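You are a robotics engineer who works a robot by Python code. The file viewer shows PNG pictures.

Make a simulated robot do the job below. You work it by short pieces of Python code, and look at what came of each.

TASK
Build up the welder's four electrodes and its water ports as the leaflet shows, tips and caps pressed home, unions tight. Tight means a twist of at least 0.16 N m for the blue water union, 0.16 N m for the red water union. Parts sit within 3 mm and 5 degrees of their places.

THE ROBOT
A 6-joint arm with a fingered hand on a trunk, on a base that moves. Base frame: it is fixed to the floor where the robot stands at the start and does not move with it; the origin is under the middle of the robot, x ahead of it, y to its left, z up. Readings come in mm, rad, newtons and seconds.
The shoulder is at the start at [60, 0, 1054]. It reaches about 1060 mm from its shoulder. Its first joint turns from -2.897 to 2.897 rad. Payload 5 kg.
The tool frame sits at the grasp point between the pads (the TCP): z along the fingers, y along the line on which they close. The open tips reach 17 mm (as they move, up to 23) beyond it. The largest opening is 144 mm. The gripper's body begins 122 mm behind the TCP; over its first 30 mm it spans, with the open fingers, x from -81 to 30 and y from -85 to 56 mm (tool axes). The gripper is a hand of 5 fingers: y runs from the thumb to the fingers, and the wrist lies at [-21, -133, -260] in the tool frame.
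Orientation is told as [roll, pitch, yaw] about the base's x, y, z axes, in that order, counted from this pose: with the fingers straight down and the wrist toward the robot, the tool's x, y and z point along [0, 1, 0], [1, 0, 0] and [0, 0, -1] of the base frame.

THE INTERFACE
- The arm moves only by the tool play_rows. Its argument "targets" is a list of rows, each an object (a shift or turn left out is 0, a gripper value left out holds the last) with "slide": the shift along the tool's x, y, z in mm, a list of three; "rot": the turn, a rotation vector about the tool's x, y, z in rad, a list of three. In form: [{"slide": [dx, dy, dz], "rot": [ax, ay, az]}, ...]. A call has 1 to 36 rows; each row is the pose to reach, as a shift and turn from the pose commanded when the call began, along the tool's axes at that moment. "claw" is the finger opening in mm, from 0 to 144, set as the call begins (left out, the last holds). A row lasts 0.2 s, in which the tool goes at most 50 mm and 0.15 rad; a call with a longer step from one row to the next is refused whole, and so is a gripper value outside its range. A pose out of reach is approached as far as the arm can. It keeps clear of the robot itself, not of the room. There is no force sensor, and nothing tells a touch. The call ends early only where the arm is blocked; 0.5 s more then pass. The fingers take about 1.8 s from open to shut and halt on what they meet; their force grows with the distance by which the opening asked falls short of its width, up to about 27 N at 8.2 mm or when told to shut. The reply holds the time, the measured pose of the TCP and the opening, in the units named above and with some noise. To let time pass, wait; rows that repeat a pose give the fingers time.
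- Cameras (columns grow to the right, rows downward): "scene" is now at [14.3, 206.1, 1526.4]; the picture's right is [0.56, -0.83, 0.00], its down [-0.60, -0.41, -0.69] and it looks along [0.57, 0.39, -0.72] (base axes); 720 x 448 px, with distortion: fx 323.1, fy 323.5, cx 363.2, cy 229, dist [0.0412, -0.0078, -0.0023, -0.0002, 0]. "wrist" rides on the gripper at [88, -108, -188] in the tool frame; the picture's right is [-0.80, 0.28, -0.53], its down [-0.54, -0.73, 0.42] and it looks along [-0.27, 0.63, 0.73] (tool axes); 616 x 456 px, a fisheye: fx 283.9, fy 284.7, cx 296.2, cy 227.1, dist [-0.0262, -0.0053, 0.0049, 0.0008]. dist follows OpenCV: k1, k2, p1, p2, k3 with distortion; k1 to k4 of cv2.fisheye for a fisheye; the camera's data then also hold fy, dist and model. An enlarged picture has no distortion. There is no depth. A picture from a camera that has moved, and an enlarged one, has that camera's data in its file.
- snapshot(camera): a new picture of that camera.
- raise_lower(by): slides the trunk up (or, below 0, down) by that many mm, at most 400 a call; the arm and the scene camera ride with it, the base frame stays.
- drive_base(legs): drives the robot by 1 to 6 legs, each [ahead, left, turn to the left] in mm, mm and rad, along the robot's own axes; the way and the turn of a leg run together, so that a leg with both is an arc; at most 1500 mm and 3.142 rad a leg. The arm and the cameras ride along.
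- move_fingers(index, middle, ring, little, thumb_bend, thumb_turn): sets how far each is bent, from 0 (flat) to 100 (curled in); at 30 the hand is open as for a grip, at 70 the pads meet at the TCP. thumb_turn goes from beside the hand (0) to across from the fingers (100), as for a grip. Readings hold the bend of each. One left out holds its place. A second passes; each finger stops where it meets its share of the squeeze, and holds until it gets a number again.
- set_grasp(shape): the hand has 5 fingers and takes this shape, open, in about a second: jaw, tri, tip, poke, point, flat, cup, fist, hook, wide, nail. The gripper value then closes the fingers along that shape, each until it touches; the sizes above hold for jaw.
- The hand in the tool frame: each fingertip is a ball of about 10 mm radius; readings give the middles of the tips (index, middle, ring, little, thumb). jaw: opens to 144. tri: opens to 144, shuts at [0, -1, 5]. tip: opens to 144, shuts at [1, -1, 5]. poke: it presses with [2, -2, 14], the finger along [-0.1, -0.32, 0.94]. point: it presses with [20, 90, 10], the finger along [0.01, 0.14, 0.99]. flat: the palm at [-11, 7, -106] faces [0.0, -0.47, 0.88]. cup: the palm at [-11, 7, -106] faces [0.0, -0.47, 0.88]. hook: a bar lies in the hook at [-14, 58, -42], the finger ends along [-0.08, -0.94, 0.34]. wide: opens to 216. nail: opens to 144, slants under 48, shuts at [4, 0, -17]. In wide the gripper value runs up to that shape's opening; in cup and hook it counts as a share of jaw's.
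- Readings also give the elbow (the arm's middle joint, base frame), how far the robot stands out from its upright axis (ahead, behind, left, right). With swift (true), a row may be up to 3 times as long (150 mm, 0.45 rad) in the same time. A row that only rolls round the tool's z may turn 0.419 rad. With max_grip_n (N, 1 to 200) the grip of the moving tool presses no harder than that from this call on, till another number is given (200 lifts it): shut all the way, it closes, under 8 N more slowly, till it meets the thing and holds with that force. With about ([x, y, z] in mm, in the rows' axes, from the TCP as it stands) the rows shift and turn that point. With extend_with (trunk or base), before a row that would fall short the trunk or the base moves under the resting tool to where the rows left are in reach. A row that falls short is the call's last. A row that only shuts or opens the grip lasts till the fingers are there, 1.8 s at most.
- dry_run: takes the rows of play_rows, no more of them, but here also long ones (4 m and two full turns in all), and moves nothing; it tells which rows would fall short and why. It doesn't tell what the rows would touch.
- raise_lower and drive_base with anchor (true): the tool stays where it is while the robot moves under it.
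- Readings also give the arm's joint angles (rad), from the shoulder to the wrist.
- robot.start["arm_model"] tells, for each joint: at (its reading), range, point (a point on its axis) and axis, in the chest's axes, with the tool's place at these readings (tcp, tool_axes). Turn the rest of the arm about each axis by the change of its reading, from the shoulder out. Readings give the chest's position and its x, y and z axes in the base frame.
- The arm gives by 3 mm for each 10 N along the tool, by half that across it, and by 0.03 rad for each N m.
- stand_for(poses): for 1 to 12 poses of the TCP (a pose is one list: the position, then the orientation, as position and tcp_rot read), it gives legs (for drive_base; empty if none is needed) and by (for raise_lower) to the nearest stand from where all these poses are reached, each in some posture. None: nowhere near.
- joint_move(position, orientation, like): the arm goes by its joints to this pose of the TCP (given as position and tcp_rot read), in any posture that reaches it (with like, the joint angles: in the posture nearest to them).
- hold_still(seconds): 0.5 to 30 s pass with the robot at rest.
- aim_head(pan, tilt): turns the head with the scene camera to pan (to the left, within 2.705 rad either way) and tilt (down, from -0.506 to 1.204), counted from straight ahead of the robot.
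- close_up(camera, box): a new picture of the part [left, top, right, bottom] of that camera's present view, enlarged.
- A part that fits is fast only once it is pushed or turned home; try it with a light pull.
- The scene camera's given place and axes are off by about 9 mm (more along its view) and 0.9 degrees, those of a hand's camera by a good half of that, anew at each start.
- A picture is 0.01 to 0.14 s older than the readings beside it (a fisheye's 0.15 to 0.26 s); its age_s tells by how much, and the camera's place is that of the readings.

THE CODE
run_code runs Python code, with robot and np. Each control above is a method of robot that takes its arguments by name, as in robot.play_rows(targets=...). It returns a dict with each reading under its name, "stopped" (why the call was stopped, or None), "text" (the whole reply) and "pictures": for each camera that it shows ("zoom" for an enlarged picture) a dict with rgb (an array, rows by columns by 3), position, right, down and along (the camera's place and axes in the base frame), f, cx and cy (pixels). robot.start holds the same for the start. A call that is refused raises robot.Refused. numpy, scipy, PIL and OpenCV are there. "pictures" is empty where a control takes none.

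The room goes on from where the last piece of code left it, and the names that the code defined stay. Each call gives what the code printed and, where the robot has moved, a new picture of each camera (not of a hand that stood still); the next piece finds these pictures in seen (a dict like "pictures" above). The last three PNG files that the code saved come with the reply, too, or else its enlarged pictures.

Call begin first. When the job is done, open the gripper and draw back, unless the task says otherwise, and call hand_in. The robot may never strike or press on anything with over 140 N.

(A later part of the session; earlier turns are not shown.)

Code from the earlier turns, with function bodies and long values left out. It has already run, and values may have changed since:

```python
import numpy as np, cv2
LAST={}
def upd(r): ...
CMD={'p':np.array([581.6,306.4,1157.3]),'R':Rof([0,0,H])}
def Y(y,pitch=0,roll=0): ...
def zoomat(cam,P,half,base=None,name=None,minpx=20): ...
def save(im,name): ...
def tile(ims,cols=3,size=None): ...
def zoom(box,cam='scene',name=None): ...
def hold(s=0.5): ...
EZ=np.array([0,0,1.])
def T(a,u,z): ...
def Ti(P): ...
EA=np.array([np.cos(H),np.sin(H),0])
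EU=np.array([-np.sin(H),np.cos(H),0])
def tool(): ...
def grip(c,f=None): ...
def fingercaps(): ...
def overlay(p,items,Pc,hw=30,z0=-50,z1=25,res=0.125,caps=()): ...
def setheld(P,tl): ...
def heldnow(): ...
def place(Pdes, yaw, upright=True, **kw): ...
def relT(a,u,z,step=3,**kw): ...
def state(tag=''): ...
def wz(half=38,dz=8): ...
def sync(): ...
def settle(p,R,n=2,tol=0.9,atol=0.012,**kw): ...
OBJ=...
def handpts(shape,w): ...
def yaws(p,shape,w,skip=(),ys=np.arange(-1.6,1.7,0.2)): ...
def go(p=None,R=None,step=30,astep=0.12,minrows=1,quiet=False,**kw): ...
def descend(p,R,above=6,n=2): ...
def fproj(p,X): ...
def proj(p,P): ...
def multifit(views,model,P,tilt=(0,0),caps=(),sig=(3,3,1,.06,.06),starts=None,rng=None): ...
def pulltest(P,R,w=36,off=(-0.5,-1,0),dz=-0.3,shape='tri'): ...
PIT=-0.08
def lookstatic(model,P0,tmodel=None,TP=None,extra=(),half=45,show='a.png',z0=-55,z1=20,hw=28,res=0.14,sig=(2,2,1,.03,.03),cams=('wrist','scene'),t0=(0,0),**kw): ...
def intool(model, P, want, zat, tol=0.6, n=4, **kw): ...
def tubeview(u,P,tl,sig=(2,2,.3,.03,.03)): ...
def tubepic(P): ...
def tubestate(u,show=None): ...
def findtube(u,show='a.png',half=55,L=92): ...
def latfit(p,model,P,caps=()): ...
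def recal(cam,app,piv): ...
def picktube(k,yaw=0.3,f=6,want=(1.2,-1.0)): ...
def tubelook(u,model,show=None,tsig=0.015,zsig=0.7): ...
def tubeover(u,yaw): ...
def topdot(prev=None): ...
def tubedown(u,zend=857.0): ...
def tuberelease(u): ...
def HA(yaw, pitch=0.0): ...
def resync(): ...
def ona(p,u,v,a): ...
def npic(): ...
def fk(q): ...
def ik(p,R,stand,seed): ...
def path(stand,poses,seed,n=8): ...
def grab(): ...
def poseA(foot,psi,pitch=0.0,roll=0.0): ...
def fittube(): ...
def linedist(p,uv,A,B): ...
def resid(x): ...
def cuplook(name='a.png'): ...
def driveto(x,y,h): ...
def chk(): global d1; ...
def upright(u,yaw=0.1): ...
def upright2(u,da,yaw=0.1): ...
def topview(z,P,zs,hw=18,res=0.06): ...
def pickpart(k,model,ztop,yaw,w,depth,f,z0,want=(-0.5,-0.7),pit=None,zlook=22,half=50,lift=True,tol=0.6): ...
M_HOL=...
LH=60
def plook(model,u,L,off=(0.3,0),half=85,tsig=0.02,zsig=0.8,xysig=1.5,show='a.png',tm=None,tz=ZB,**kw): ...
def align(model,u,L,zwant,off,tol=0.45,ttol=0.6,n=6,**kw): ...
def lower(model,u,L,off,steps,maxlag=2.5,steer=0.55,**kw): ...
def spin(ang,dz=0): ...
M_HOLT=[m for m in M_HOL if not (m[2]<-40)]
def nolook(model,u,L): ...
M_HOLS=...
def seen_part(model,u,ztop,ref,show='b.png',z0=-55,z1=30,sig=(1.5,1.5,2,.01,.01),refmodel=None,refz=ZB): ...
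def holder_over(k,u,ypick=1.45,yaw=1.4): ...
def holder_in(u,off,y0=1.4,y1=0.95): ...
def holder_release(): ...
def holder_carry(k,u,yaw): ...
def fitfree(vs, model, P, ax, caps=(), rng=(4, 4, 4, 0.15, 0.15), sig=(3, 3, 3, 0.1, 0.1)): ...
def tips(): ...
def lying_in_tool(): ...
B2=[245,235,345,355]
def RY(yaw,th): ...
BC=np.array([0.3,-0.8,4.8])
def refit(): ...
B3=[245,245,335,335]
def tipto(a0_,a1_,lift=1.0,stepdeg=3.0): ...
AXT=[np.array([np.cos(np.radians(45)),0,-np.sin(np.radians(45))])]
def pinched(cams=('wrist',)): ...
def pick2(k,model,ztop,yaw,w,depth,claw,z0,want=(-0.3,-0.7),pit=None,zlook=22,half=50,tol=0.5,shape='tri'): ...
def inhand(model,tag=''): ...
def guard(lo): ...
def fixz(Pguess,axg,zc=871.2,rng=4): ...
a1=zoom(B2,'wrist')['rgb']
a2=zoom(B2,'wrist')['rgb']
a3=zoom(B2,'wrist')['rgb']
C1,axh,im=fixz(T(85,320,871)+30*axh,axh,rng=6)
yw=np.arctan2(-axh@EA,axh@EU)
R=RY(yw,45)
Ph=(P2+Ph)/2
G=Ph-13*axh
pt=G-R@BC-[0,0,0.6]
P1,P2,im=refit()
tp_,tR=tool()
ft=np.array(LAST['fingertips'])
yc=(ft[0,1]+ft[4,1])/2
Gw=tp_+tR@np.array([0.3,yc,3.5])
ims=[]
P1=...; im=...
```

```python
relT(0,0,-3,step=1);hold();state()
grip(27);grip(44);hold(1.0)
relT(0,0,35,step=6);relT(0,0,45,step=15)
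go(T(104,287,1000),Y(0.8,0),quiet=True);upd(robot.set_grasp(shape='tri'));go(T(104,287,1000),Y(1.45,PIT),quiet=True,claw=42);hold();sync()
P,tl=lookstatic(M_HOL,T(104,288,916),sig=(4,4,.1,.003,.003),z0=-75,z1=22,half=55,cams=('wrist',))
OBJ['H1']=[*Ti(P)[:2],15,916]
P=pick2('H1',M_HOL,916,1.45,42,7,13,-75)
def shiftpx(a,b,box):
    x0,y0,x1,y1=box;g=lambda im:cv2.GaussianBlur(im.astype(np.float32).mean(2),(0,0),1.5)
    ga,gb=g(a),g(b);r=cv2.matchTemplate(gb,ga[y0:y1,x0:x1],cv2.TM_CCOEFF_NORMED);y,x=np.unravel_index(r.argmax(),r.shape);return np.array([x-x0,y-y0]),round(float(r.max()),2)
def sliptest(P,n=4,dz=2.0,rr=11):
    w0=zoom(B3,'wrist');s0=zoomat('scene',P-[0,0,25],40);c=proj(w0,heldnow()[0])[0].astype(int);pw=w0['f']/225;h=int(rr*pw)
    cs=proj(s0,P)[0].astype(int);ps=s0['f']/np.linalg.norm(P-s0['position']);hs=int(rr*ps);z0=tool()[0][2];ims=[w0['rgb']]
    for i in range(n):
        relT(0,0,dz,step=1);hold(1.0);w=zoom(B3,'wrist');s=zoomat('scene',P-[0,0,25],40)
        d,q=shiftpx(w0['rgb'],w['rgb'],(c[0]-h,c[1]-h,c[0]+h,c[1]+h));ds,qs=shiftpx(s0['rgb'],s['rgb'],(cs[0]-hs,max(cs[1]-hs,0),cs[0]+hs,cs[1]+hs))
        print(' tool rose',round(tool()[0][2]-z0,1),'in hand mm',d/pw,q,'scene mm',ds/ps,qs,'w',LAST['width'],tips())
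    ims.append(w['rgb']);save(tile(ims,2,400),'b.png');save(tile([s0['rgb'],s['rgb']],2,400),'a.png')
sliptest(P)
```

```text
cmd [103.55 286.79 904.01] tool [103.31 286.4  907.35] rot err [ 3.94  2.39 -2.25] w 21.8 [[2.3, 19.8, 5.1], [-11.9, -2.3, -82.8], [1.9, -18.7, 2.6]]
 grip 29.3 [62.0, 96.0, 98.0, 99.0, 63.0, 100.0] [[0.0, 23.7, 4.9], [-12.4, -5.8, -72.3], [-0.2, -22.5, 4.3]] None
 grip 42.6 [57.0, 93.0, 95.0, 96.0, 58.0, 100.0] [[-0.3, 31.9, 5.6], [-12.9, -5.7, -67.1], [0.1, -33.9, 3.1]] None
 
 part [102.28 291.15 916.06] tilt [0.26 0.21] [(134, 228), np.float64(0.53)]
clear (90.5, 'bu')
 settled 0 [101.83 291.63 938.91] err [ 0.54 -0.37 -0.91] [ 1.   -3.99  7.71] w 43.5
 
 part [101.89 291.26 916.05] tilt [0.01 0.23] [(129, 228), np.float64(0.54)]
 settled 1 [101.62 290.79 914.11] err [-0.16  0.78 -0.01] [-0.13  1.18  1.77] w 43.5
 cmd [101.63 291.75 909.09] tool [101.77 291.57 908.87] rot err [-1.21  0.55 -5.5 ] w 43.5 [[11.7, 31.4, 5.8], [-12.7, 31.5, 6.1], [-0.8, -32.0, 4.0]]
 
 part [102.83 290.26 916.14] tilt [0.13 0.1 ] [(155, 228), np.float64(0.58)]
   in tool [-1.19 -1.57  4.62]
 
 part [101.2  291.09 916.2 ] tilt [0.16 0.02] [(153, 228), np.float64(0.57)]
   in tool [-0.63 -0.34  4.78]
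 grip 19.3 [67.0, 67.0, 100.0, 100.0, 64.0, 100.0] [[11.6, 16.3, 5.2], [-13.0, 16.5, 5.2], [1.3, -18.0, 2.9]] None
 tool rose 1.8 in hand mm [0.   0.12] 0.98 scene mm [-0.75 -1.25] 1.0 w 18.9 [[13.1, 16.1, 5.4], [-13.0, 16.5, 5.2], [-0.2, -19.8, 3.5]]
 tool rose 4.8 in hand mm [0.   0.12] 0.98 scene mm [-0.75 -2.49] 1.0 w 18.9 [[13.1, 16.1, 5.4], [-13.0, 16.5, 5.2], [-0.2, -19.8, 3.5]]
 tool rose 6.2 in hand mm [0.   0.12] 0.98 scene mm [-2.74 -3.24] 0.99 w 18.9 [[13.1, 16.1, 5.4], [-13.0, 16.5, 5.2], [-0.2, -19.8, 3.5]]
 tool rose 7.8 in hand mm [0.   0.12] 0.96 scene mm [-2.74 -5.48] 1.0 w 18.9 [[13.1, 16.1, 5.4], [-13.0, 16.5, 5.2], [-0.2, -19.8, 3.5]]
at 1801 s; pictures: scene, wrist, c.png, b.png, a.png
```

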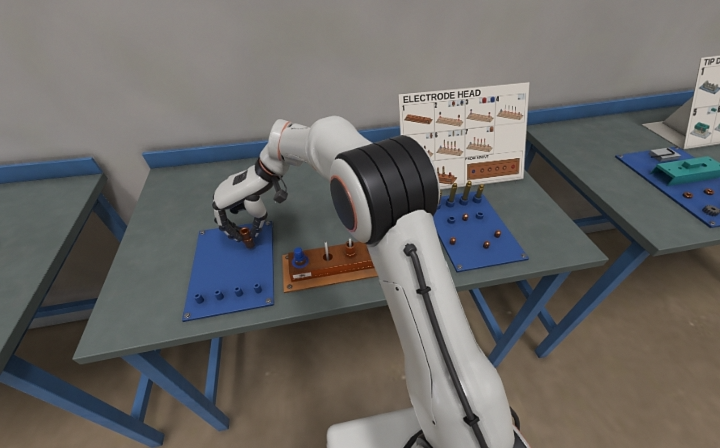

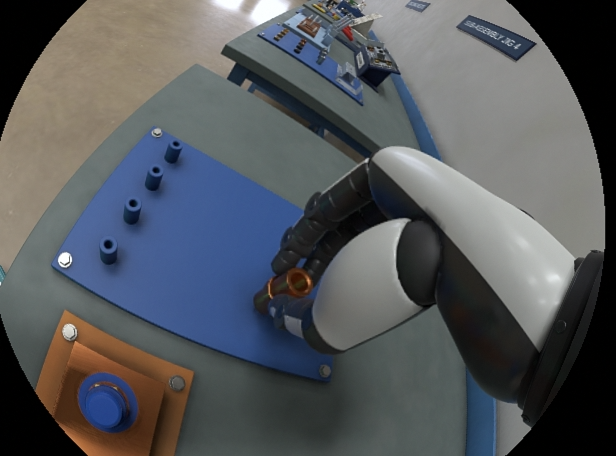

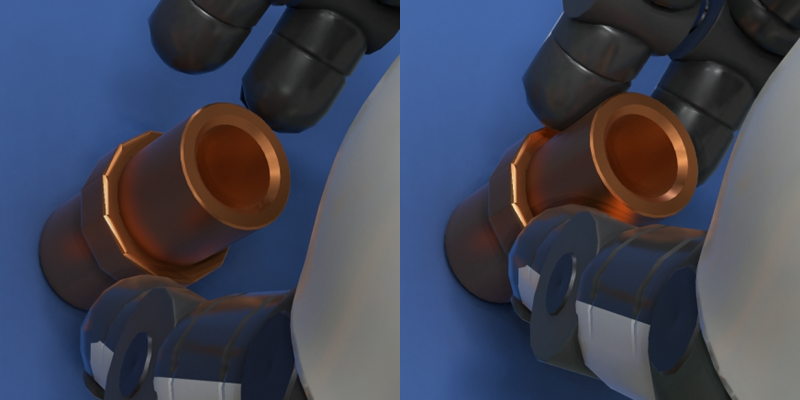

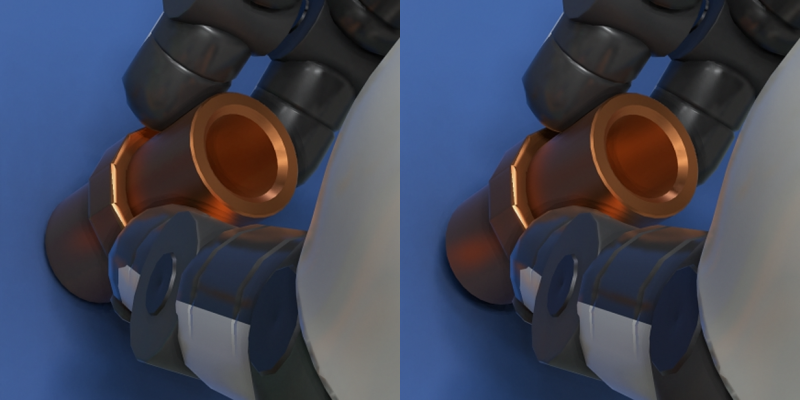

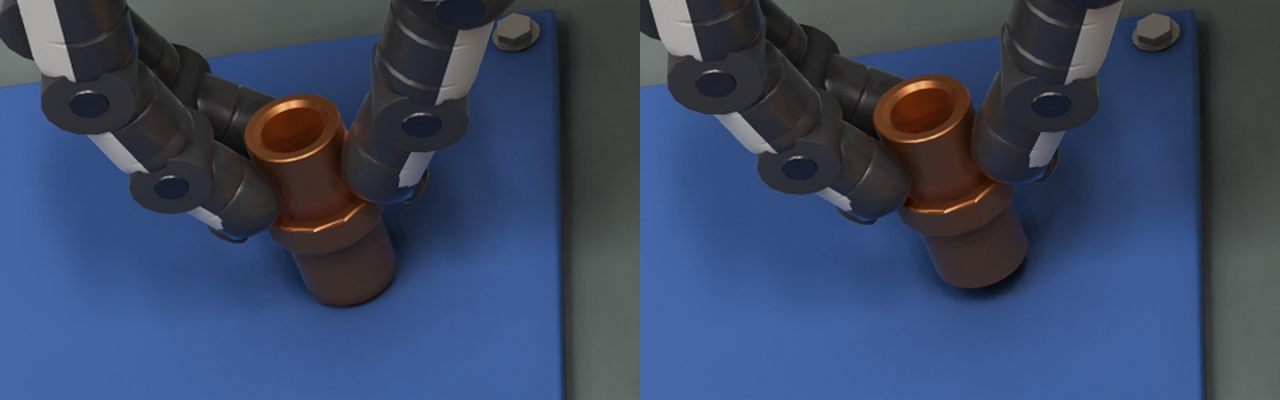

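```python
relT(0,0,-7,step=1.5);hold();state()
w0=zoom(B3,'wrist');c=proj(w0,heldnow()[0])[0].astype(int);pw=w0['f']/225;h=int(11*pw);BX=(c[0]-h,c[1]-h,c[0]+h,c[1]+h)
for i in range(5):
    relT(0,0,-1.5,step=1);hold(0.8);w=zoom(B3,'wrist');d,q=shiftpx(w0['rgb'],w['rgb'],BX)
    print('give',round(tool()[0][2]-CMD['p'][2],1),'in hand',d/pw,q,LAST['width'],tips())
    if np.linalg.norm(d/pw)>1.5: break
relT(0,0,1.5*(i+1)-1,step=1.5);hold();state()
save(tile([w0['rgb'],w['rgb'],zoom(B3,'wrist')['rgb']],3,400),'a.png')
```

```text
cmd [102.33 290.88 910.09] tool [102.24 290.84 909.65] rot err [-0.5   1.41 -6.05] w 18.9 [[13.1, 16.1, 5.4], [-13.0, 16.5, 5.2], [-0.2, -19.8, 3.5]]
give -0.0 in hand [0.25 0.62] 0.97 20.0 [[11.6, 15.0, 3.9], [-13.0, 17.5, 3.7], [-0.3, -18.4, 3.0]]
give 1.2 in hand [0.25 0.62] 0.97 20.1 [[11.6, 15.0, 3.9], [-13.0, 17.5, 3.7], [-0.3, -18.4, 3.0]]
give 3.5 in hand [0.37 0.62] 0.96 20.2 [[11.6, 15.0, 3.9], [-13.0, 17.5, 3.7], [-0.3, -18.4, 3.0]]
give 4.8 in hand [0.62 0.5 ] 0.96 20.4 [[11.6, 15.0, 3.9], [-13.0, 17.5, 3.7], [-0.3, -18.4, 3.0]]
give 6.2 in hand [0.5 0.5] 0.95 20.0 [[11.6, 15.0, 3.9], [-13.0, 17.5, 3.7], [-0.3, -18.4, 3.0]]
 cmd [102.33 290.88 909.09] tool [100.46 291.25 907.82] rot err [-0.93  0.87 -4.89] w 19.5 [[11.6, 15.0, 3.9], [-13.0, 17.5, 3.7], [-0.3, -18.4, 3.0]]
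at 1811 s; pictures: scene, wrist, a.png
```

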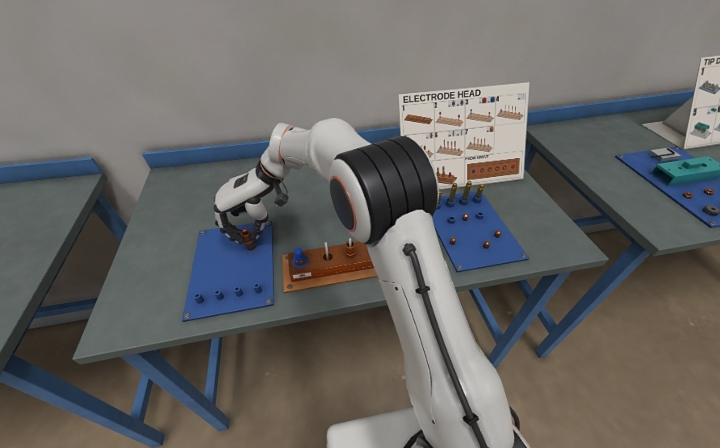

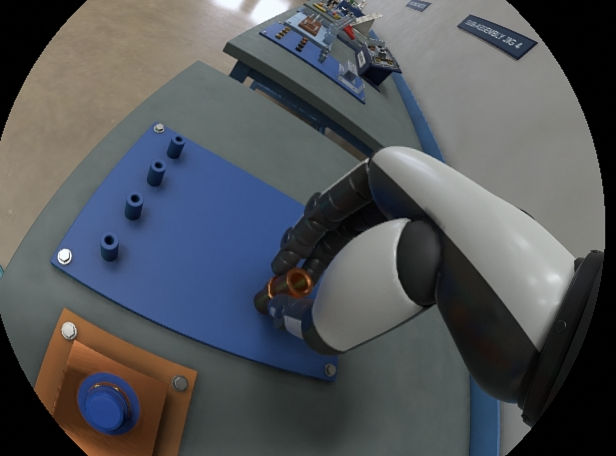

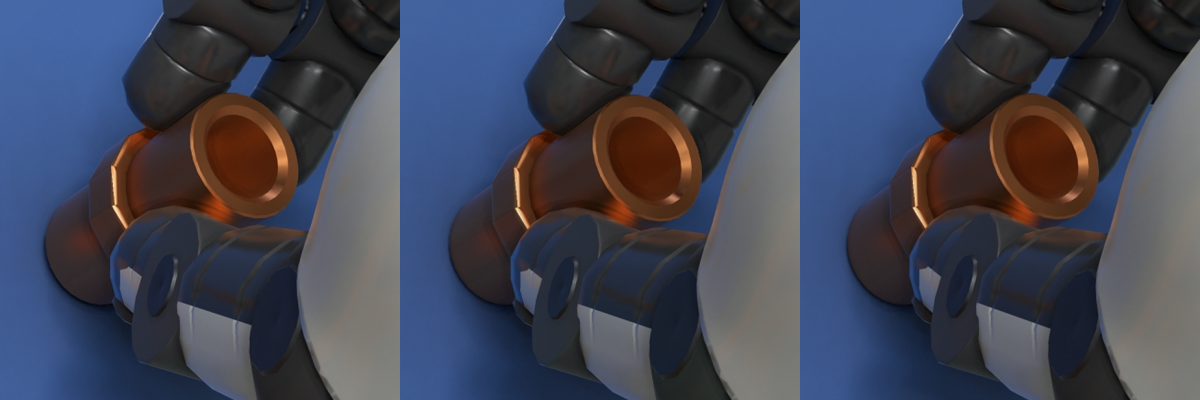

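```python
relT(0,0,-1);grip(28);grip(44);hold();sync()
P,tl=lookstatic(M_HOL,T(101.5,291,916),sig=(2,2,.1,.003,.003),z0=-75,z1=22,half=55,cams=('wrist',),show=None)
R=Y(1.45,-0.04);want=np.array([-0.3,0.3])
descend(P-[0,0,46]-R@[want[0],want[1],5]+[0,0,0.5],R,above=6,n=1)
M_HOLU=[('cyl',12.3,-24,-1.5),('rim',12.3,-0.7,0,80),('rim',11.95,0,110,180),('rim',9.7,0,110,180),('rim',8.3,-1.5,110,180),('cyl',12.3,-57,-46),('rim',12.25,-58.2,0,75)]
P,tl=intool(M_HOLU,P,want,-46,tol=0.6,n=4,sig=(1.5,1.5,0.1,.003,.003),z0=-75,z1=22,half=55)
setheld(P,(0,0));B4=[245,225,375,345]
save(tile([zoom(B4,'wrist')['rgb'],zoomat('scene',P-[0,0,30],50)['rgb']],2,500),'a.png')
```

```text
grip 27.7 [62.0, 62.0, 97.0, 97.0, 62.0, 100.0] [[13.0, 23.0, 6.2], [-12.7, 23.5, 6.1], [-0.8, -24.8, 4.2]] None
 grip 42.4 [58.0, 58.0, 95.0, 96.0, 58.0, 100.0] [[12.6, 32.1, 6.0], [-13.2, 32.3, 5.7], [-0.6, -32.5, 4.2]] None
 
 part [101.37 292.94 916.07] tilt [0.07 0.02] [(152, 228), np.float64(0.57)]
 settled 1 [101.44 292.04 882.69] err [-0.5   0.34 -1.14] [0.61 0.97 1.52] w 42.4
 cmd [100.93 292.56 874.99] tool [100.2  291.73 876.17] rot err [-5.92 -1.56 -1.26] w 42.6 [[12.6, 32.1, 6.0], [-13.2, 32.3, 5.7], [-0.2, -34.2, 4.9]]
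 
 part [101.82 292.97 916.13] tilt [-0.09  0.43] [(132, 222), np.float64(0.31)]
   in tool [-1.57  0.89  6.07]
 
 part [102.16 292.74 916.2 ] tilt [-0.11  0.37] [(137, 222), np.float64(0.36)]
   in tool [-0.04 -0.72  6.33]
at 1820 s; pictures: scene, wrist, a.png
```

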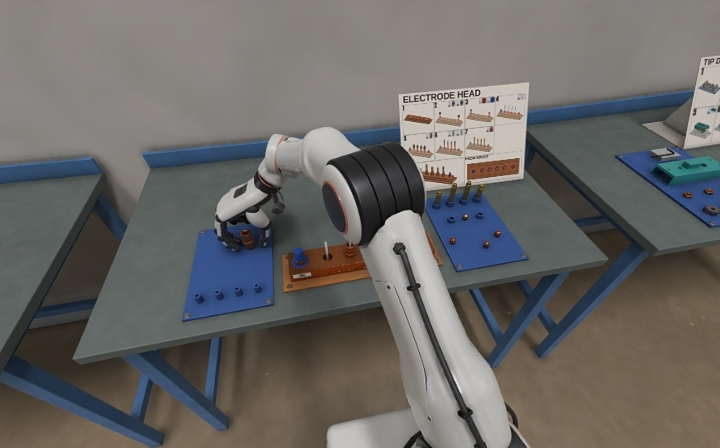

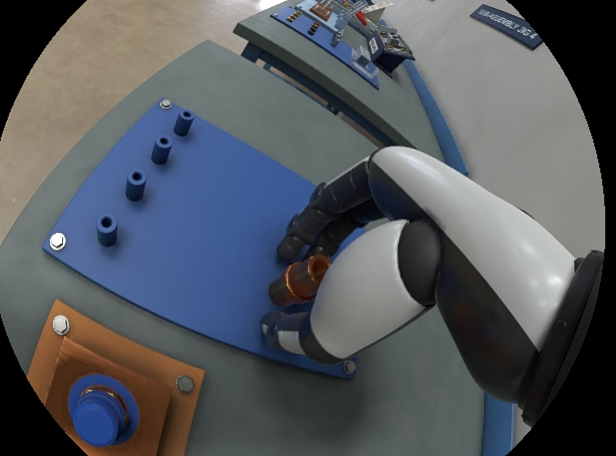

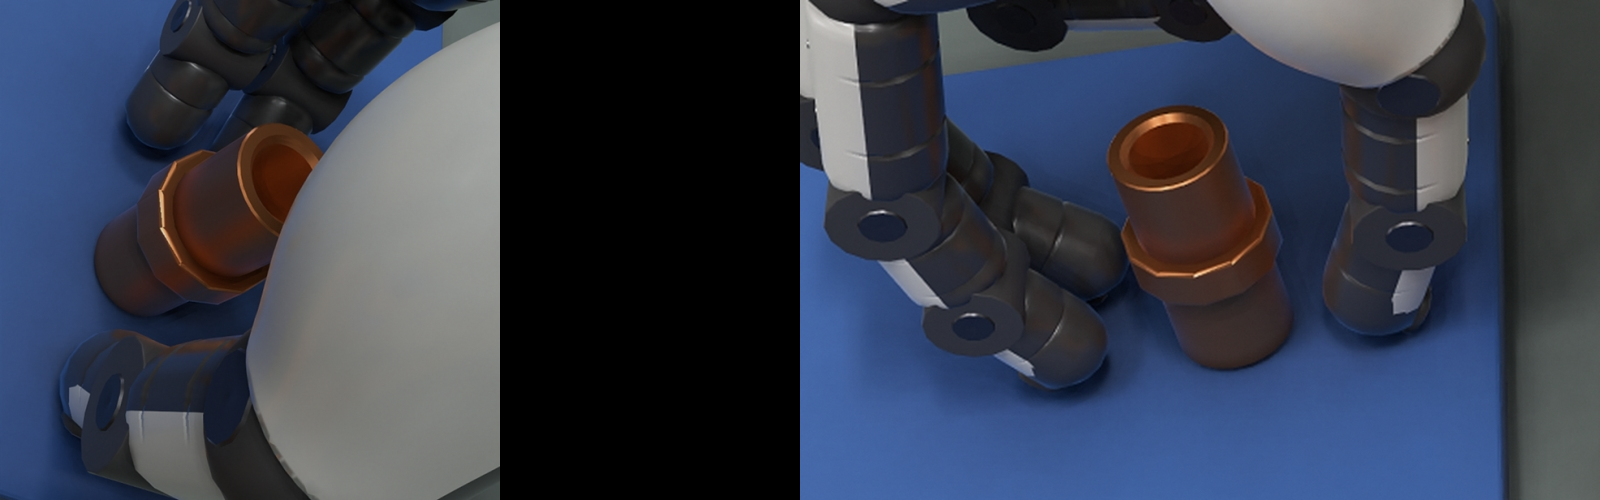

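```python
relT(0,0,-0.8);grip(12,200);hold(0.7)
w0=zoom(B4,'wrist');c=proj(w0,heldnow()[0]-[0,0,24])[0].astype(int);pw=w0['f']/215;BX=(c[0]-int(16*pw),c[1]-int(10*pw),c[0]+int(4*pw),c[1]+int(8*pw))
def slip(tag=''):
    w=zoom(B4,'wrist');d,q=shiftpx(w0['rgb'],w['rgb'],BX);print(' ',tag,'z',round(tool()[0][2],1),'in hand',d/pw,q,LAST['width'],tips());return np.linalg.norm(d/pw),q,w
relT(0,0,5,step=1.5);hold();slip('slow')
for i in range(3):
    relT(0,0,15,step=15);hold();slip('fast up');relT(0,0,-15,step=15);hold();s_,q,w=slip('fast down')
save(tile([w0['rgb'],w['rgb'],zoomat('scene',P-[0,0,30],50)['rgb']],3,400),'a.png')
```

```text
grip 14.6 [66.0, 67.0, 100.0, 100.0, 65.0, 100.0] [[11.9, 16.4, 6.5], [-12.3, 16.5, 5.1], [0.3, -19.2, 3.5]] None
  slow z 879.0 in hand [-0.35 -0.17] 0.99 14.5 [[13.1, 16.9, 6.2], [-11.7, 14.8, 5.1], [-0.5, -19.8, 4.0]]
  fast up z 894.2 in hand [-0.35 -0.17] 0.96 14.5 [[13.1, 16.9, 6.2], [-11.7, 14.8, 5.1], [-0.5, -19.8, 4.0]]
  fast down z 879.0 in hand [-0.35  0.17] 0.99 13.4 [[12.9, 16.6, 5.7], [-11.7, 15.7, 5.7], [1.4, -20.7, 4.5]]
  fast up z 894.6 in hand [0.17 0.52] 0.95 14.6 [[11.6, 17.4, 5.5], [-13.3, 15.9, 5.7], [1.4, -20.7, 4.5]]
  fast down z 879.4 in hand [0.17 0.52] 0.98 14.6 [[11.6, 17.4, 5.5], [-13.3, 15.9, 5.7], [1.4, -20.7, 4.5]]
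  fast up z 894.1 in hand [0.35 0.7 ] 0.96 14.1 [[11.6, 17.4, 5.5], [-12.4, 16.6, 5.9], [0.5, -19.7, 4.3]]
  fast down z 878.3 in hand [0.35 0.7 ] 0.99 14.1 [[11.6, 17.4, 5.5], [-12.4, 16.6, 5.9], [0.5, -19.7, 4.3]]
at 1832 s; pictures: scene, wrist, a.png
```

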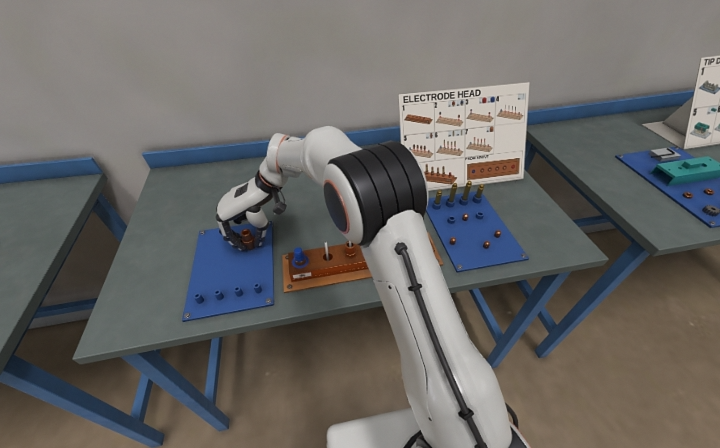

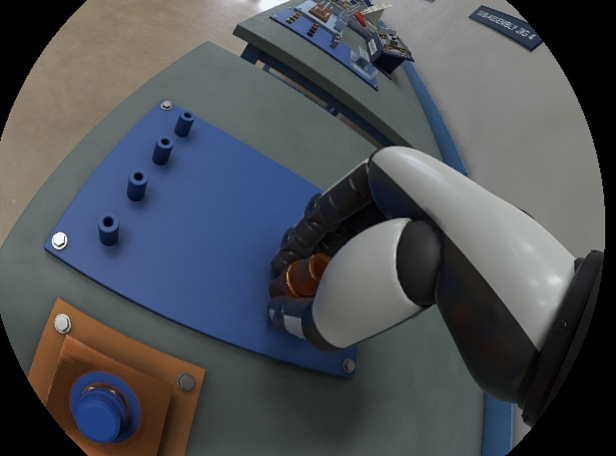

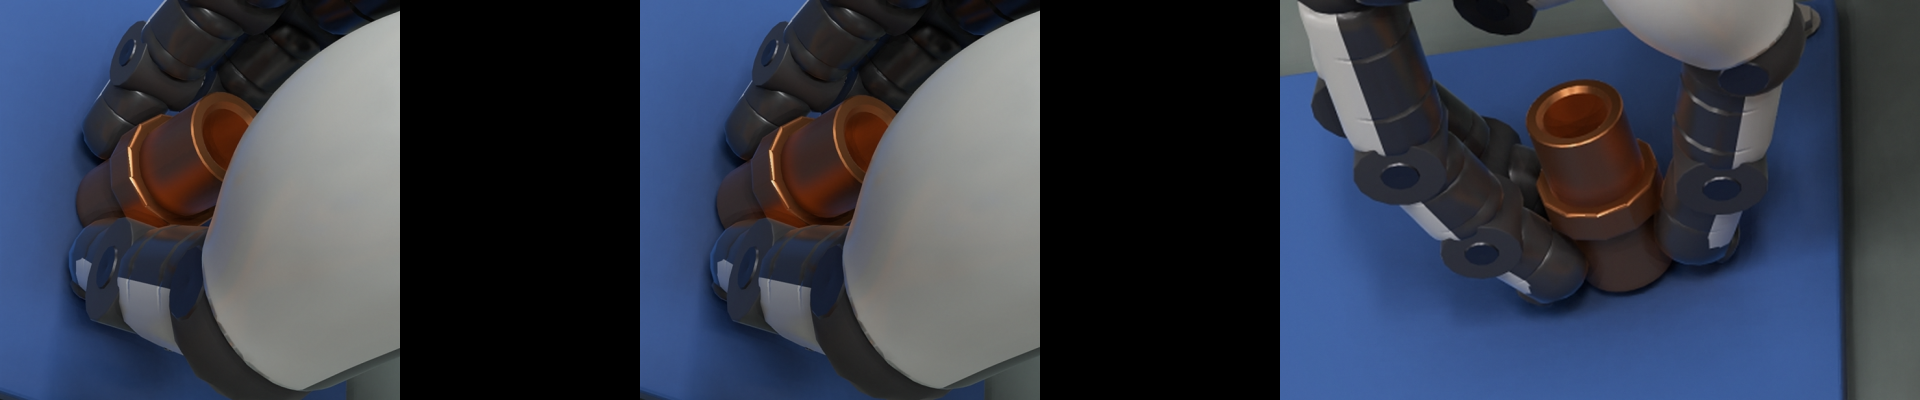

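```python
def staged(pts,step=6,lim=2.5,**kw):
    for p,R in pts:
        go(p,R,step=step,astep=0.05,quiet=True);hold();s_,q,w=slip(str(np.round(Ti(p))))
        if s_>lim or q<0.6: save(w['rgb'],'b.png');raise RuntimeError('slip')
p0=CMD['p'].copy();u=90;yaw=1.5
staged([(p0*[1,1,0]+[0,0,z],None) for z in (905,935,965,990)])
OBJ.pop('H1',None)
p,R=place(T(0.3,u,948+LH+20),yaw)
staged([(T(70,180,990),R),(T(40,95,990),R),(p,R)],step=8)
sync();p,R=place(T(0.3,u,948+LH+14),yaw);settle(p,R,n=0,step=5)
off=Ti(findtube(u,show=None)[0])[:2]-[0,u]
plook(M_HOLU,u,LH,off,tsig=0.06,zsig=1.5,xysig=3)
```

```text
[102. 293. 905.] z 903.9 in hand [-0.17  1.4 ] 0.95 12.5 [[12.7, 16.0, 5.9], [-11.8, 16.0, 5.9], [0.2, -21.2, 5.2]]
  [102. 293. 935.] z 934.0 in hand [0.17 1.22] 0.98 14.2 [[12.7, 16.9, 6.3], [-13.1, 16.6, 4.9], [0.2, -21.2, 5.2]]
  [102. 293. 965.] z 962.6 in hand [0.17 1.57] 0.97 14.1 [[13.8, 15.2, 4.9], [-12.1, 16.0, 5.7], [0.2, -21.2, 5.2]]
  [102. 293. 990.] z 988.9 in hand [0.35 0.87] 0.98 13.3 [[11.3, 17.2, 5.8], [-13.2, 16.5, 5.8], [1.1, -19.3, 4.9]]
  [ 70. 180. 990.] z 990.9 in hand [0.   1.22] 0.98 14.6 [[12.7, 15.9, 5.6], [-13.6, 16.2, 5.0], [0.9, -21.0, 3.7]]
  [ 40.  95. 990.] z 989.0 in hand [0.17 1.75] 0.94 13.4 [[11.9, 15.9, 5.1], [-13.0, 16.5, 6.0], [0.2, -20.8, 5.3]]
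  [  0.  90. 988.] z 987.0 in hand [-0.35  1.92] 0.94 13.7 [[12.4, 18.1, 5.4], [-12.2, 15.5, 6.3], [0.2, -20.8, 5.3]]
 settled 0 [ -0.55  90.54 983.52] err [ 0.99 -0.12 -1.16] [ 2.96 -4.32  0.81] w 14.3
 tube top [ -0.05  90.28 947.6 ] tilt [ 0.03 -0.04] [(168, 190), (190, 190)] foot [ -0.11  90.34 855.6 ]
 low end [-0.91  0.32] z 962.9 tilt [ 2.74 -0.2 ] shift [ 2.35 -0.02 -0.32] w 14.3 give 0.0 0.51 | wrist reg [-0.93 0.39] [(62, 66)] scene reg [ 0.05 -0.08] [(55, 66)]
at 1851 s; pictures: scene, wrist, a.png
```

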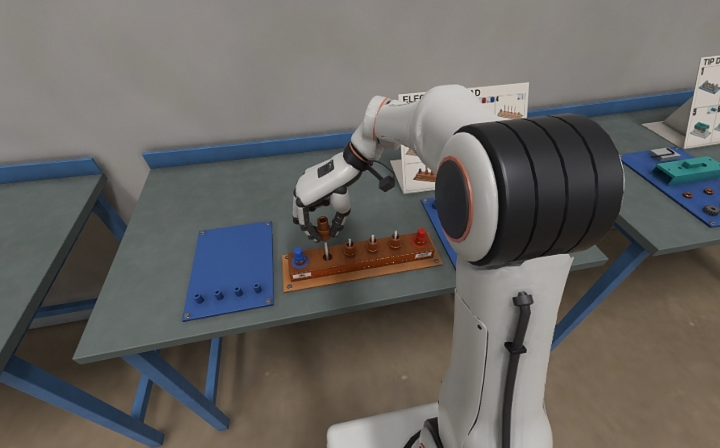

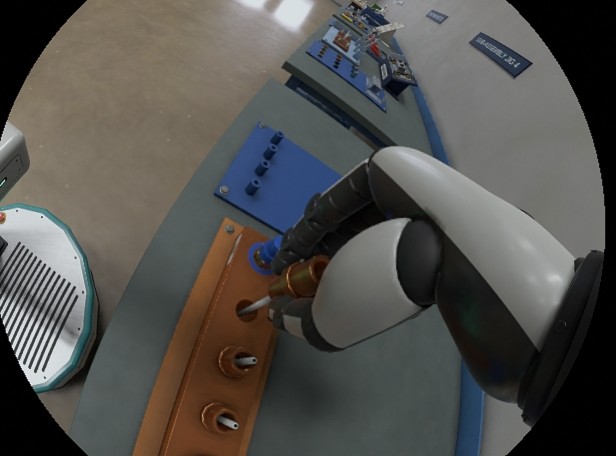

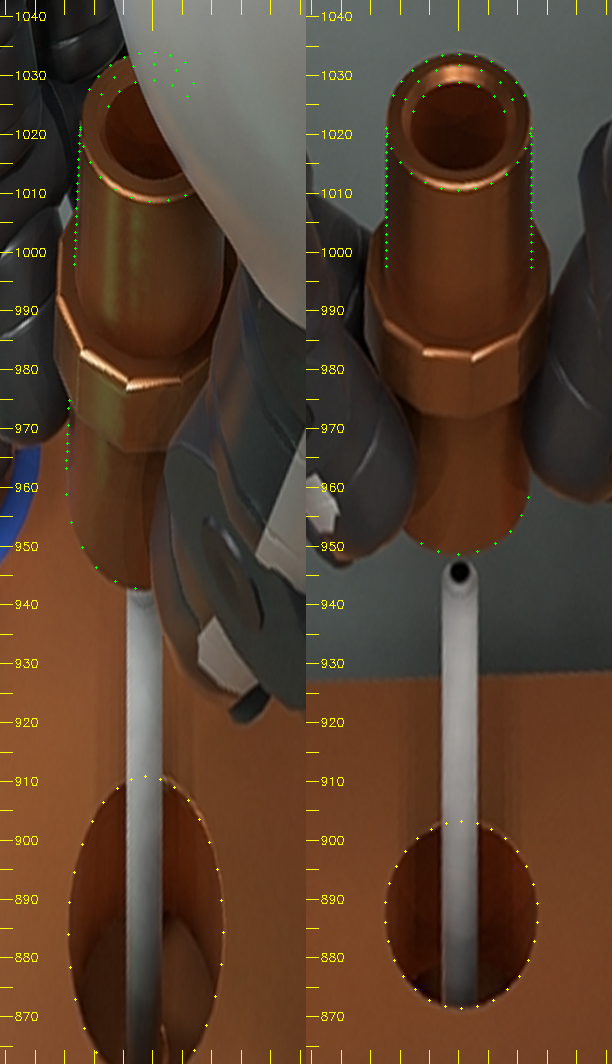

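```python
OBJ['bu']=[0,160,10.5,934];OBJ['bu2']=[0,160,14,915]
for w in (17,26): yaws(T(0,u,912),'tri',w,skip=('tube1',),ys=np.arange(0.5,1.3,0.1))
ok=align(M_HOLU,u,LH,952.5,off,tol=0.6,ttol=0.9,tsig=0.04);print(ok)
if ok: print(lower(M_HOLU,u,LH,off,(-2.8,-2.2,-2.2,-3,-4),tsig=0.04))
```

```text
0.5:22tube2 0.6:21bu2 0.7:18bu2 0.8:16bu2 0.9:14hol2 1.0:11hol2 1.1:8hol2 1.2:6hol2
0.5:22tube2 0.6:20bu2 0.7:17bu2 0.8:14bu2 0.9:11bu2 1.0:9hol2 1.1:6hol2 1.2:3hol2
 low end [-0.9   0.39] z 963.0 tilt [ 2.75 -0.24] shift [0.02 0.03 0.05] w 14.3 give 0.0 0.53 | wrist reg [-0.94 0.37] [(63, 66)] scene reg [-0.03 -0.13] [(53, 66)]
 low end [ 1.03 -0.22] z 953.3 tilt [-0.31  0.02] shift [-0.39  0.18  0.38] w 14.4 give -0.6 0.54 | wrist reg [-1.37 0.2 ] [(65, 66)] scene reg [ 0.09 -0.25] [(59, 66)]
 low end [0.02 0.39] z 954.1 tilt [-0.22  0.37] shift [ 0.09  0.22 -0.97] w 14.4 give 1.1 0.52 | wrist reg [-0.95 0.81] [(63, 66)] scene reg [ 0.22 -0.18] [(58, 66)]
 low end [-0.29  0.11] z 952.0 tilt [-0.27  0.4 ] shift [-0.02  0.5   0.29] w 14.4 give 0.2 0.53 | wrist reg [-1.2 -0.04] [(61, 66)] scene reg [ 0.2 -0.23] [(56, 66)]
True
 low end [ 1.03 -0.39] z 948.6 tilt [-0.28  0.3 ] shift [-0.62 -0.44  0.5 ] w 14.4 give -0.9 0.52 | wrist reg [-0.69 0.24] [(62, 66)] scene reg [ 0. -0.15] [(55, 66)]
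 low end [0.23 0.52] z 947.4 tilt [-1.18 -0.68] shift [-0.45 -0.56  0.38] w 14.0 give -0.2 0.51 | wrist reg [-1.04 -0.38] [(60, 66)] scene reg [-0.03 -0.12] [(59, 66)]
 low end [-0.76 -0.3 ] z 946.0 tilt [ 0.56 -1.43] shift [ 0.69 -0.91  0.55] w 13.2 give -0.1 0.51 | wrist reg [-0.78 -0.23] [(58, 66)] scene reg [ 0.13 -0.28] [(61, 66)]
 low end [ 0.54 -0.69] z 942.1 tilt [-0.36  0.23] shift [-0.47  1.32 -0.44] w 15.1 give -0.5 0.52 | wrist reg [-0.82 -0.26] [(58, 66)] scene reg [ 0.2 -0.22] [(56, 66)]
 low end [-0.06  0.99] z 938.7 tilt [-0.7   0.11] shift [-0.38 -0.54  0.44] w 15.2 give -0.3 0.49 | wrist reg [-0.79 0.07] [(58, 66)] scene reg [ 0.04 -0.17] [(54, 66)]
True
at 1862 s; pictures: scene, wrist, a.png
```

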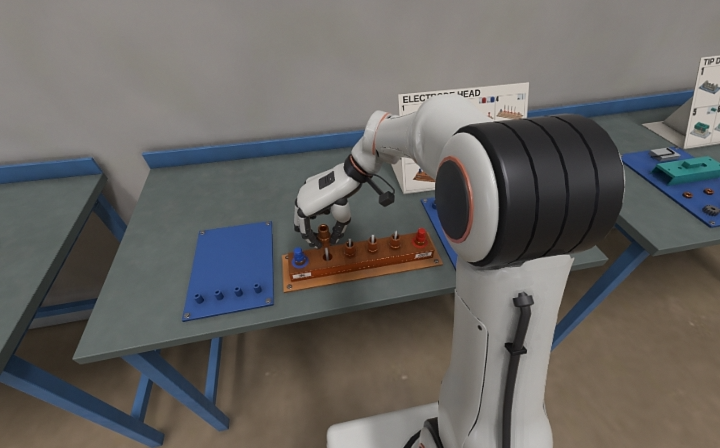

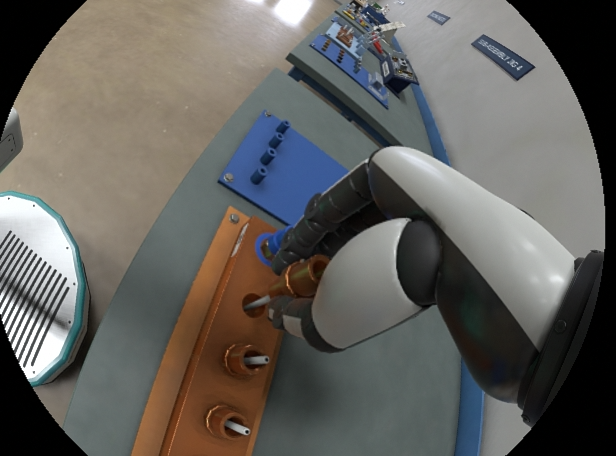

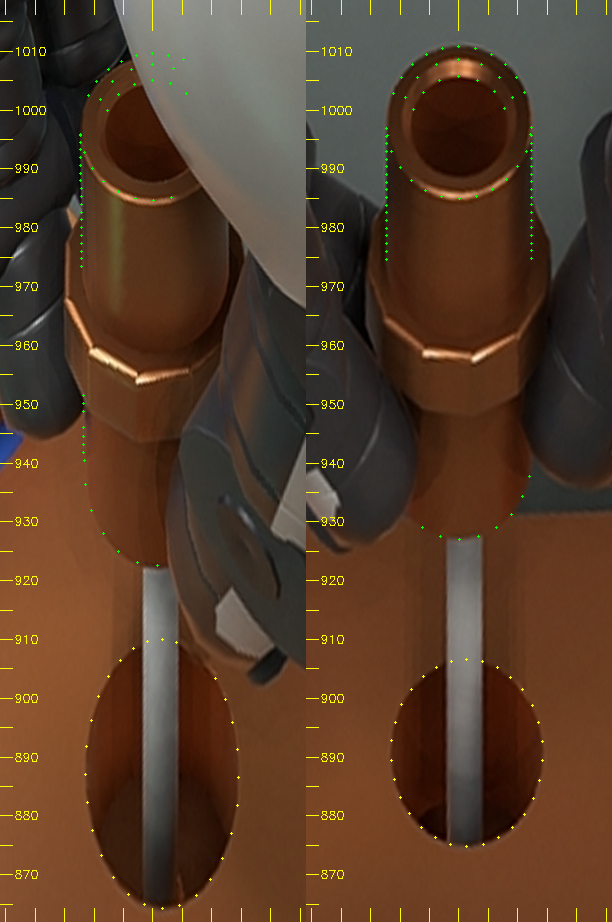

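```python
ok=lower(M_HOLU,u,LH,off,(-4,),tsig=0.04)
spin(1.0-1.5);plook(M_HOLU,u,LH,(0.0,0),tsig=0.04)
ok=ok and lower(M_HOLU,u,LH,(0.0,0),(-12,-12,-10),half=70,steer=0.8,tsig=0.04);print(ok)
if ok: print(align(M_HOLU,u,LH,893,(0.0,0),half=60,tol=0.6,ttol=1.0,tsig=0.04));state()
```

```text
low end [-0.08 -0.21] z 933.3 tilt [-1.04 -0.63] shift [ 0.24 -0.34 -0.86] w 14.6 give -0.9 0.48 | wrist reg [-0.75 0.04] [(50, 66)] scene reg [ 0.06 -0.18] [(55, 66)]
 low end [-0.01 -0.95] z 933.4 tilt [-1.7   0.32] shift [-0.64  0.38 -0.41] w 14.7 give -0.3 0.48 | wrist reg [0.27 0.26] [(57, 66)] scene reg [-0.06 -0.2 ] [(56, 66)]
 low end [0.94 0.47] z 920.9 tilt [-1.72  0.05] shift [0.49 0.14 0.57] w 14.7 give -1.5 0.48 | wrist reg [-0.6 -0.16] [(42, 66)] scene reg [ 0.18 -0.15] [(52, 66)]
 low end [-0.81  0.43] z 909.5 tilt [-1.66  0.09] shift [ 0.77 -0.36 -0.3 ] w 14.7 give -0.5 0.5 | wrist reg [-1.24 0.28] [(30, 66)] scene reg [ 0.13 -0.16] [(32, 66)]
 low end [ 0.44 -0.81] z 899.4 tilt [-1.66  0.3 ] shift [-0.61  0.97  0.38] w 14.6 give -1.0 0.48 | wrist reg [-0.62 -0.61] [(25, 66)] scene reg [ 0.07 -0.21] [(31, 66)]
True
 low end [ 0.48 -0.84] z 899.4 tilt [-1.61  0.37] shift [ 0.11  0.05 -0.05] w 14.6 give -1.0 0.48 | wrist reg [-0.63 -0.64] [(26, 66)] scene reg [ 0.08 -0.42] [(34, 66)]
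 low end [-3.08 -0.36] z 897.0 tilt [-0.3  1.5] shift [-1.49 -0.31  2.31] w 13.6 give 0.1 0.43 | wrist reg [-0.66 -1.07] [(5, 66)] scene reg [ 0.1 -0.3] [(19, 66)]
 low end [0.79 0.63] z 890.8 tilt [ 2.11 -1.21] shift [ 3.23 -0.34 -1.82] w 14.5 give -0.8 0.48 | wrist reg [-1.55 -0.08] [(21, 66)] scene reg [ 0.03 -0.34] [(25, 66)]
 low end [ 1.97 -0.44] z 890.8 tilt [-0.53  0.2 ] shift [-0.77 -0.31 -0.55] w 14.3 give -2.2 0.49 | wrist reg [-1.45 0.66] [(23, 66)] scene reg [-0.08 -0.16] [(25, 66)]
 low end [-1.29  0.13] z 894.2 tilt [-0.78 -0.24] shift [-0.67  0.66  0.11] w 14.3 give -0.9 0.46 | wrist reg [1.82 1.17] [(13, 66)] scene reg [ 0.13 -0.21] [(24, 66)]
 low end [ 0.33 -0.31] z 893.2 tilt [-1.57  0.27] shift [-0.89  0.28  0.2 ] w 14.1 give -1.1 0.48 | wrist reg [-1.34 -0.37] [(21, 66)] scene reg [ 0.05 -0.38] [(25, 66)]
False
 cmd [ -0.65  90.42 914.06] tool [ -0.09  89.65 912.97] rot err [ 6.97 -6.03 -3.91] w 14.1 [[12.5, 16.2, 6.4], [-12.4, 16.2, 6.3], [0.9, -20.9, 4.8]]
at 1880 s; pictures: scene, wrist, a.png
```

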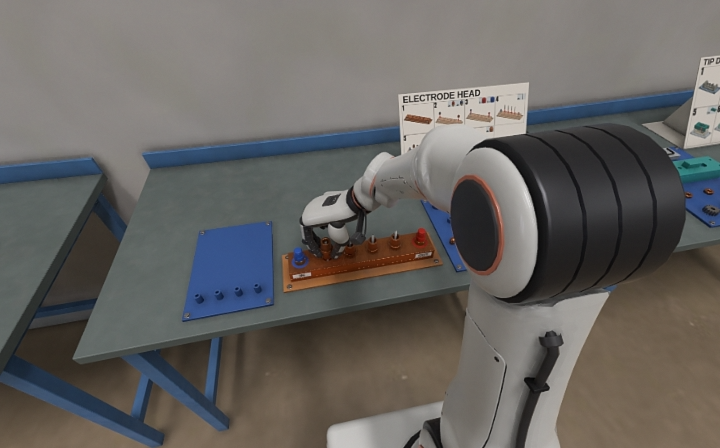

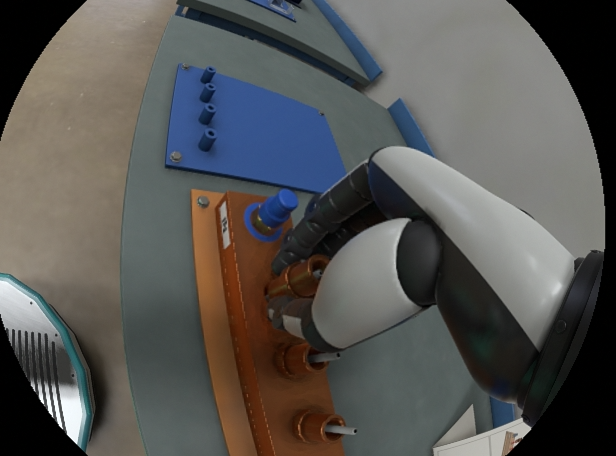

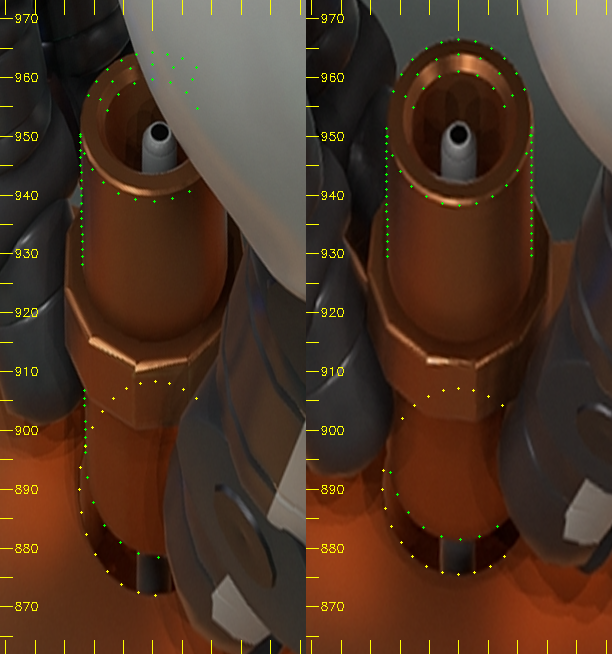

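```python
relT(0,0,-4.2,step=1.2);hold();plook(M_HOLU,u,LH,(0.0,0),half=60,tsig=0.04);state()
ims=[zoomat('scene',T(0,u,915),45)['rgb']]
for w in (19,23,27,31):
    grip(w);ims.append(zoomat('scene',T(0,u,915),45)['rgb'])
save(tile([im[:,160:560] for im in ims],5,360),'b.png')
```

```text
low end [1.18 0.44] z 889.4 tilt [-0.88 -0.01] shift [ 0.78 -0.28 -1.53] w 13.6 give 0.9 0.5 | wrist reg [-0.54 0.21] [(20, 66)] scene reg [-0.02 -0.38] [(22, 66)]
 cmd [ -0.65  90.42 909.86] tool [  0.7   90.37 910.72] rot err [ 6.51 -5.88 -3.91] w 13.6 [[12.5, 16.2, 6.4], [-12.8, 16.3, 5.6], [1.0, -20.6, 5.2]]
 grip 19.8 [64.0, 65.0, 100.0, 100.0, 64.0, 100.0] [[12.9, 19.2, 6.0], [-11.7, 18.8, 6.1], [0.2, -24.1, 5.2]] None
 grip 24.6 [64.0, 64.0, 100.0, 100.0, 62.0, 100.0] [[12.4, 21.4, 6.4], [-12.0, 21.2, 6.1], [0.4, -24.9, 4.0]] None
 grip 27.7 [62.0, 62.0, 96.0, 97.0, 62.0, 100.0] [[12.0, 23.2, 6.0], [-11.1, 24.3, 6.0], [0.8, -26.0, 4.0]] None
 grip 30.6 [61.0, 61.0, 95.0, 96.0, 61.0, 100.0] [[11.5, 24.8, 6.0], [-11.7, 26.6, 6.3], [0.7, -27.1, 4.2]] None
at 1886 s; pictures: scene, wrist, a.png, b.png
```

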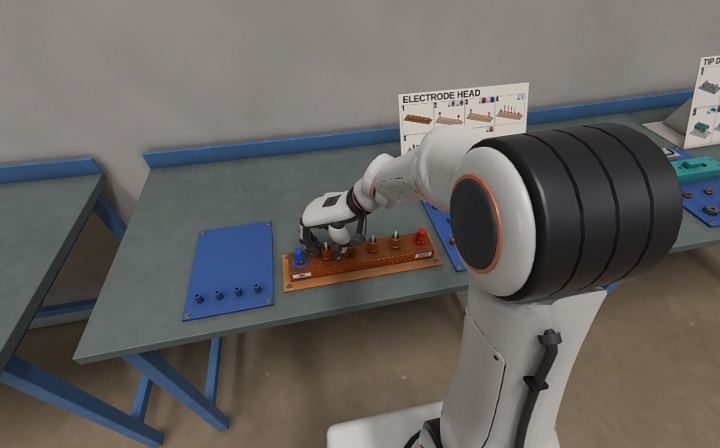

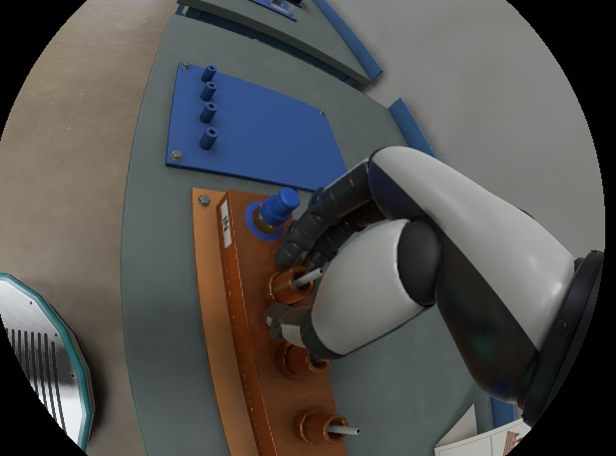

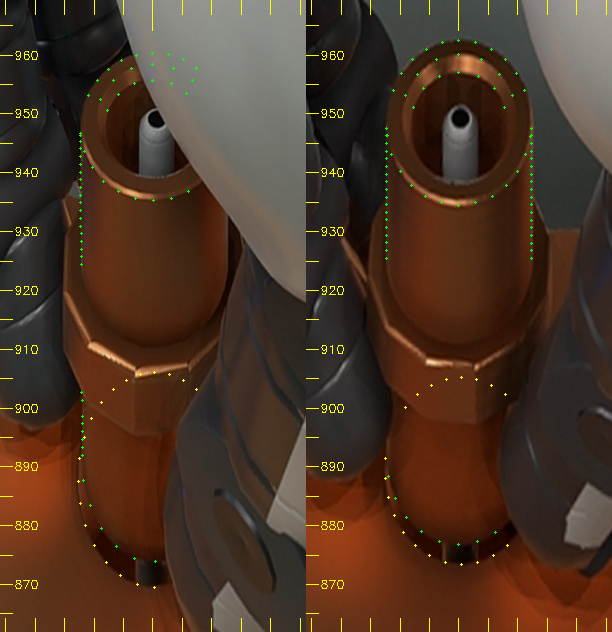

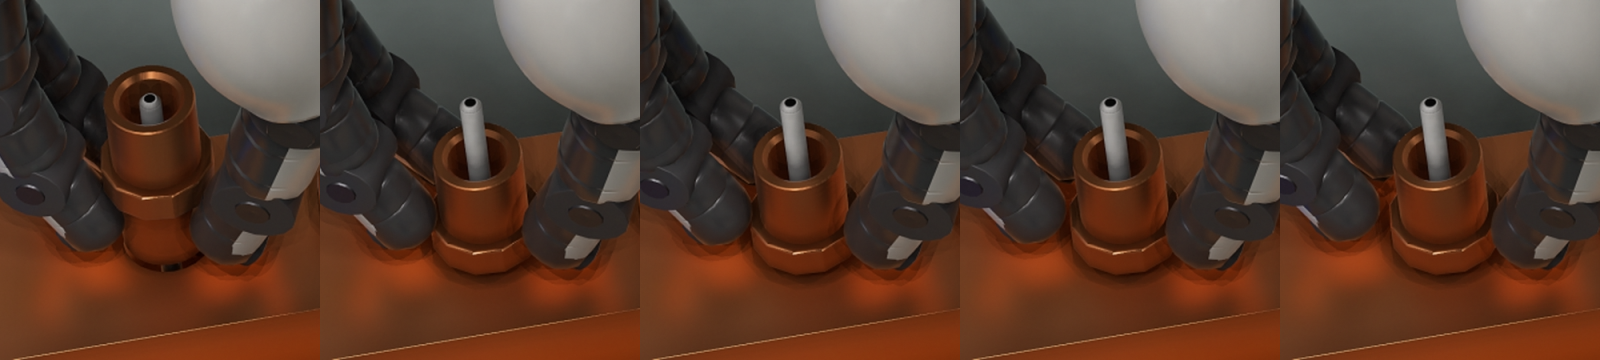

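```python
relT(0,0,10.5,step=3);hold();sync();grip(13,200);setheld(T(0,90,926),(0,0))
for dz in (-2.5,-2): relT(0,0,dz,step=1.5);hold();nolook(M_HOLT,u,LH)
holder_release()
OBJ['hol1']=[0,90,12.5,926];OBJ['fl1']=[0,90,15.5,901]
go(T(50,0,1050),Y(1.4,PIT),quiet=True);hold();sync()
M_TT=[('cyl',3.0,-19,-2.5),('rim',1.5,0,0,180)]
caps=fingercaps()
def survey(us,model,ztop,sig=(1.5,1.5,2,.01,.01),show='b.png',z0=-50,z1=35,half=45,hw=20):
    out={};ims=[];caps=fingercaps()
    for u_ in us:
        zt=ztop[u_] if isinstance(ztop,dict) else ztop;m=model[u_] if isinstance(model,dict) else model
        vs=[zoomat(c_,T(0,u_,zt-10),half) for c_ in ('wrist','scene')]
        P,tl,info=multifit(vs,m,T(0.2,u_,zt),(0,0),caps=caps,sig=sig);print(u_,Ti(P),np.degrees(tl),info);out[u_]=(P,tl)
        ims.append(overlay(vs[1],[(m,P,tl,(0,255,0))],P,hw=hw,z0=z0,z1=z1,res=0.16,caps=caps))
    if show: save(tile(ims),show)
    return out
HP=survey((90,30,-30,-90),M_HOLS,926);survey((90,30,-30,-90),M_TT,947.8,show=None);
save(zoomat('scene',T(0,0,900),130)['rgb'],'c.png')
```

```text
grip 17.6 [66.0, 67.0, 100.0, 100.0, 65.0, 100.0] [[11.9, 16.7, 4.5], [-11.8, 17.1, 4.9], [0.3, -19.2, 3.1]] None
 top [ -0.87  91.27 927.44] give 1.4 w 18.5
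 top [ -1.95  90.81 928.51] give 3.5 w 18.6
 grip 30.9 [60.0, 61.0, 95.0, 96.0, 62.0, 100.0] [[12.9, 27.4, 6.7], [-11.7, 25.8, 6.3], [-0.4, -27.9, 5.5]] None
90 [ -1.09  89.94 927.18] [ 0.26 -0.29] [(117, 148), (115, 148), np.float64(0.5)]
30 [ -1.48  30.3  927.16] [ 0.34 -0.33] [(111, 148), (121, 148), np.float64(0.46)]
-30 [ -0.63 -29.68 927.11] [0.16 0.03] [(112, 148), (122, 148), np.float64(0.49)]
-90 [ -1.04 -89.79 927.56] [-0.29  0.06] [(123, 148), (124, 148), np.float64(0.5)]
90 [ -1.33  89.84 948.42] [-0.01 -0.08] [(60, 60), (56, 60), np.float64(0.81)]
30 [ -1.08  29.68 949.32] [-0.03 -0.07] [(58, 60), (60, 60), np.float64(0.8)]
-30 [ -0.99 -29.14 949.28] [ 0.03 -0.01] [(58, 60), (60, 60), np.float64(0.78)]
-90 [ -0.54 -89.16 945.81] [-0.1  -0.18] [(58, 60), (59, 60), np.float64(0.81)]
at 1901 s; pictures: scene, wrist, a.png, b.png, c.png
```

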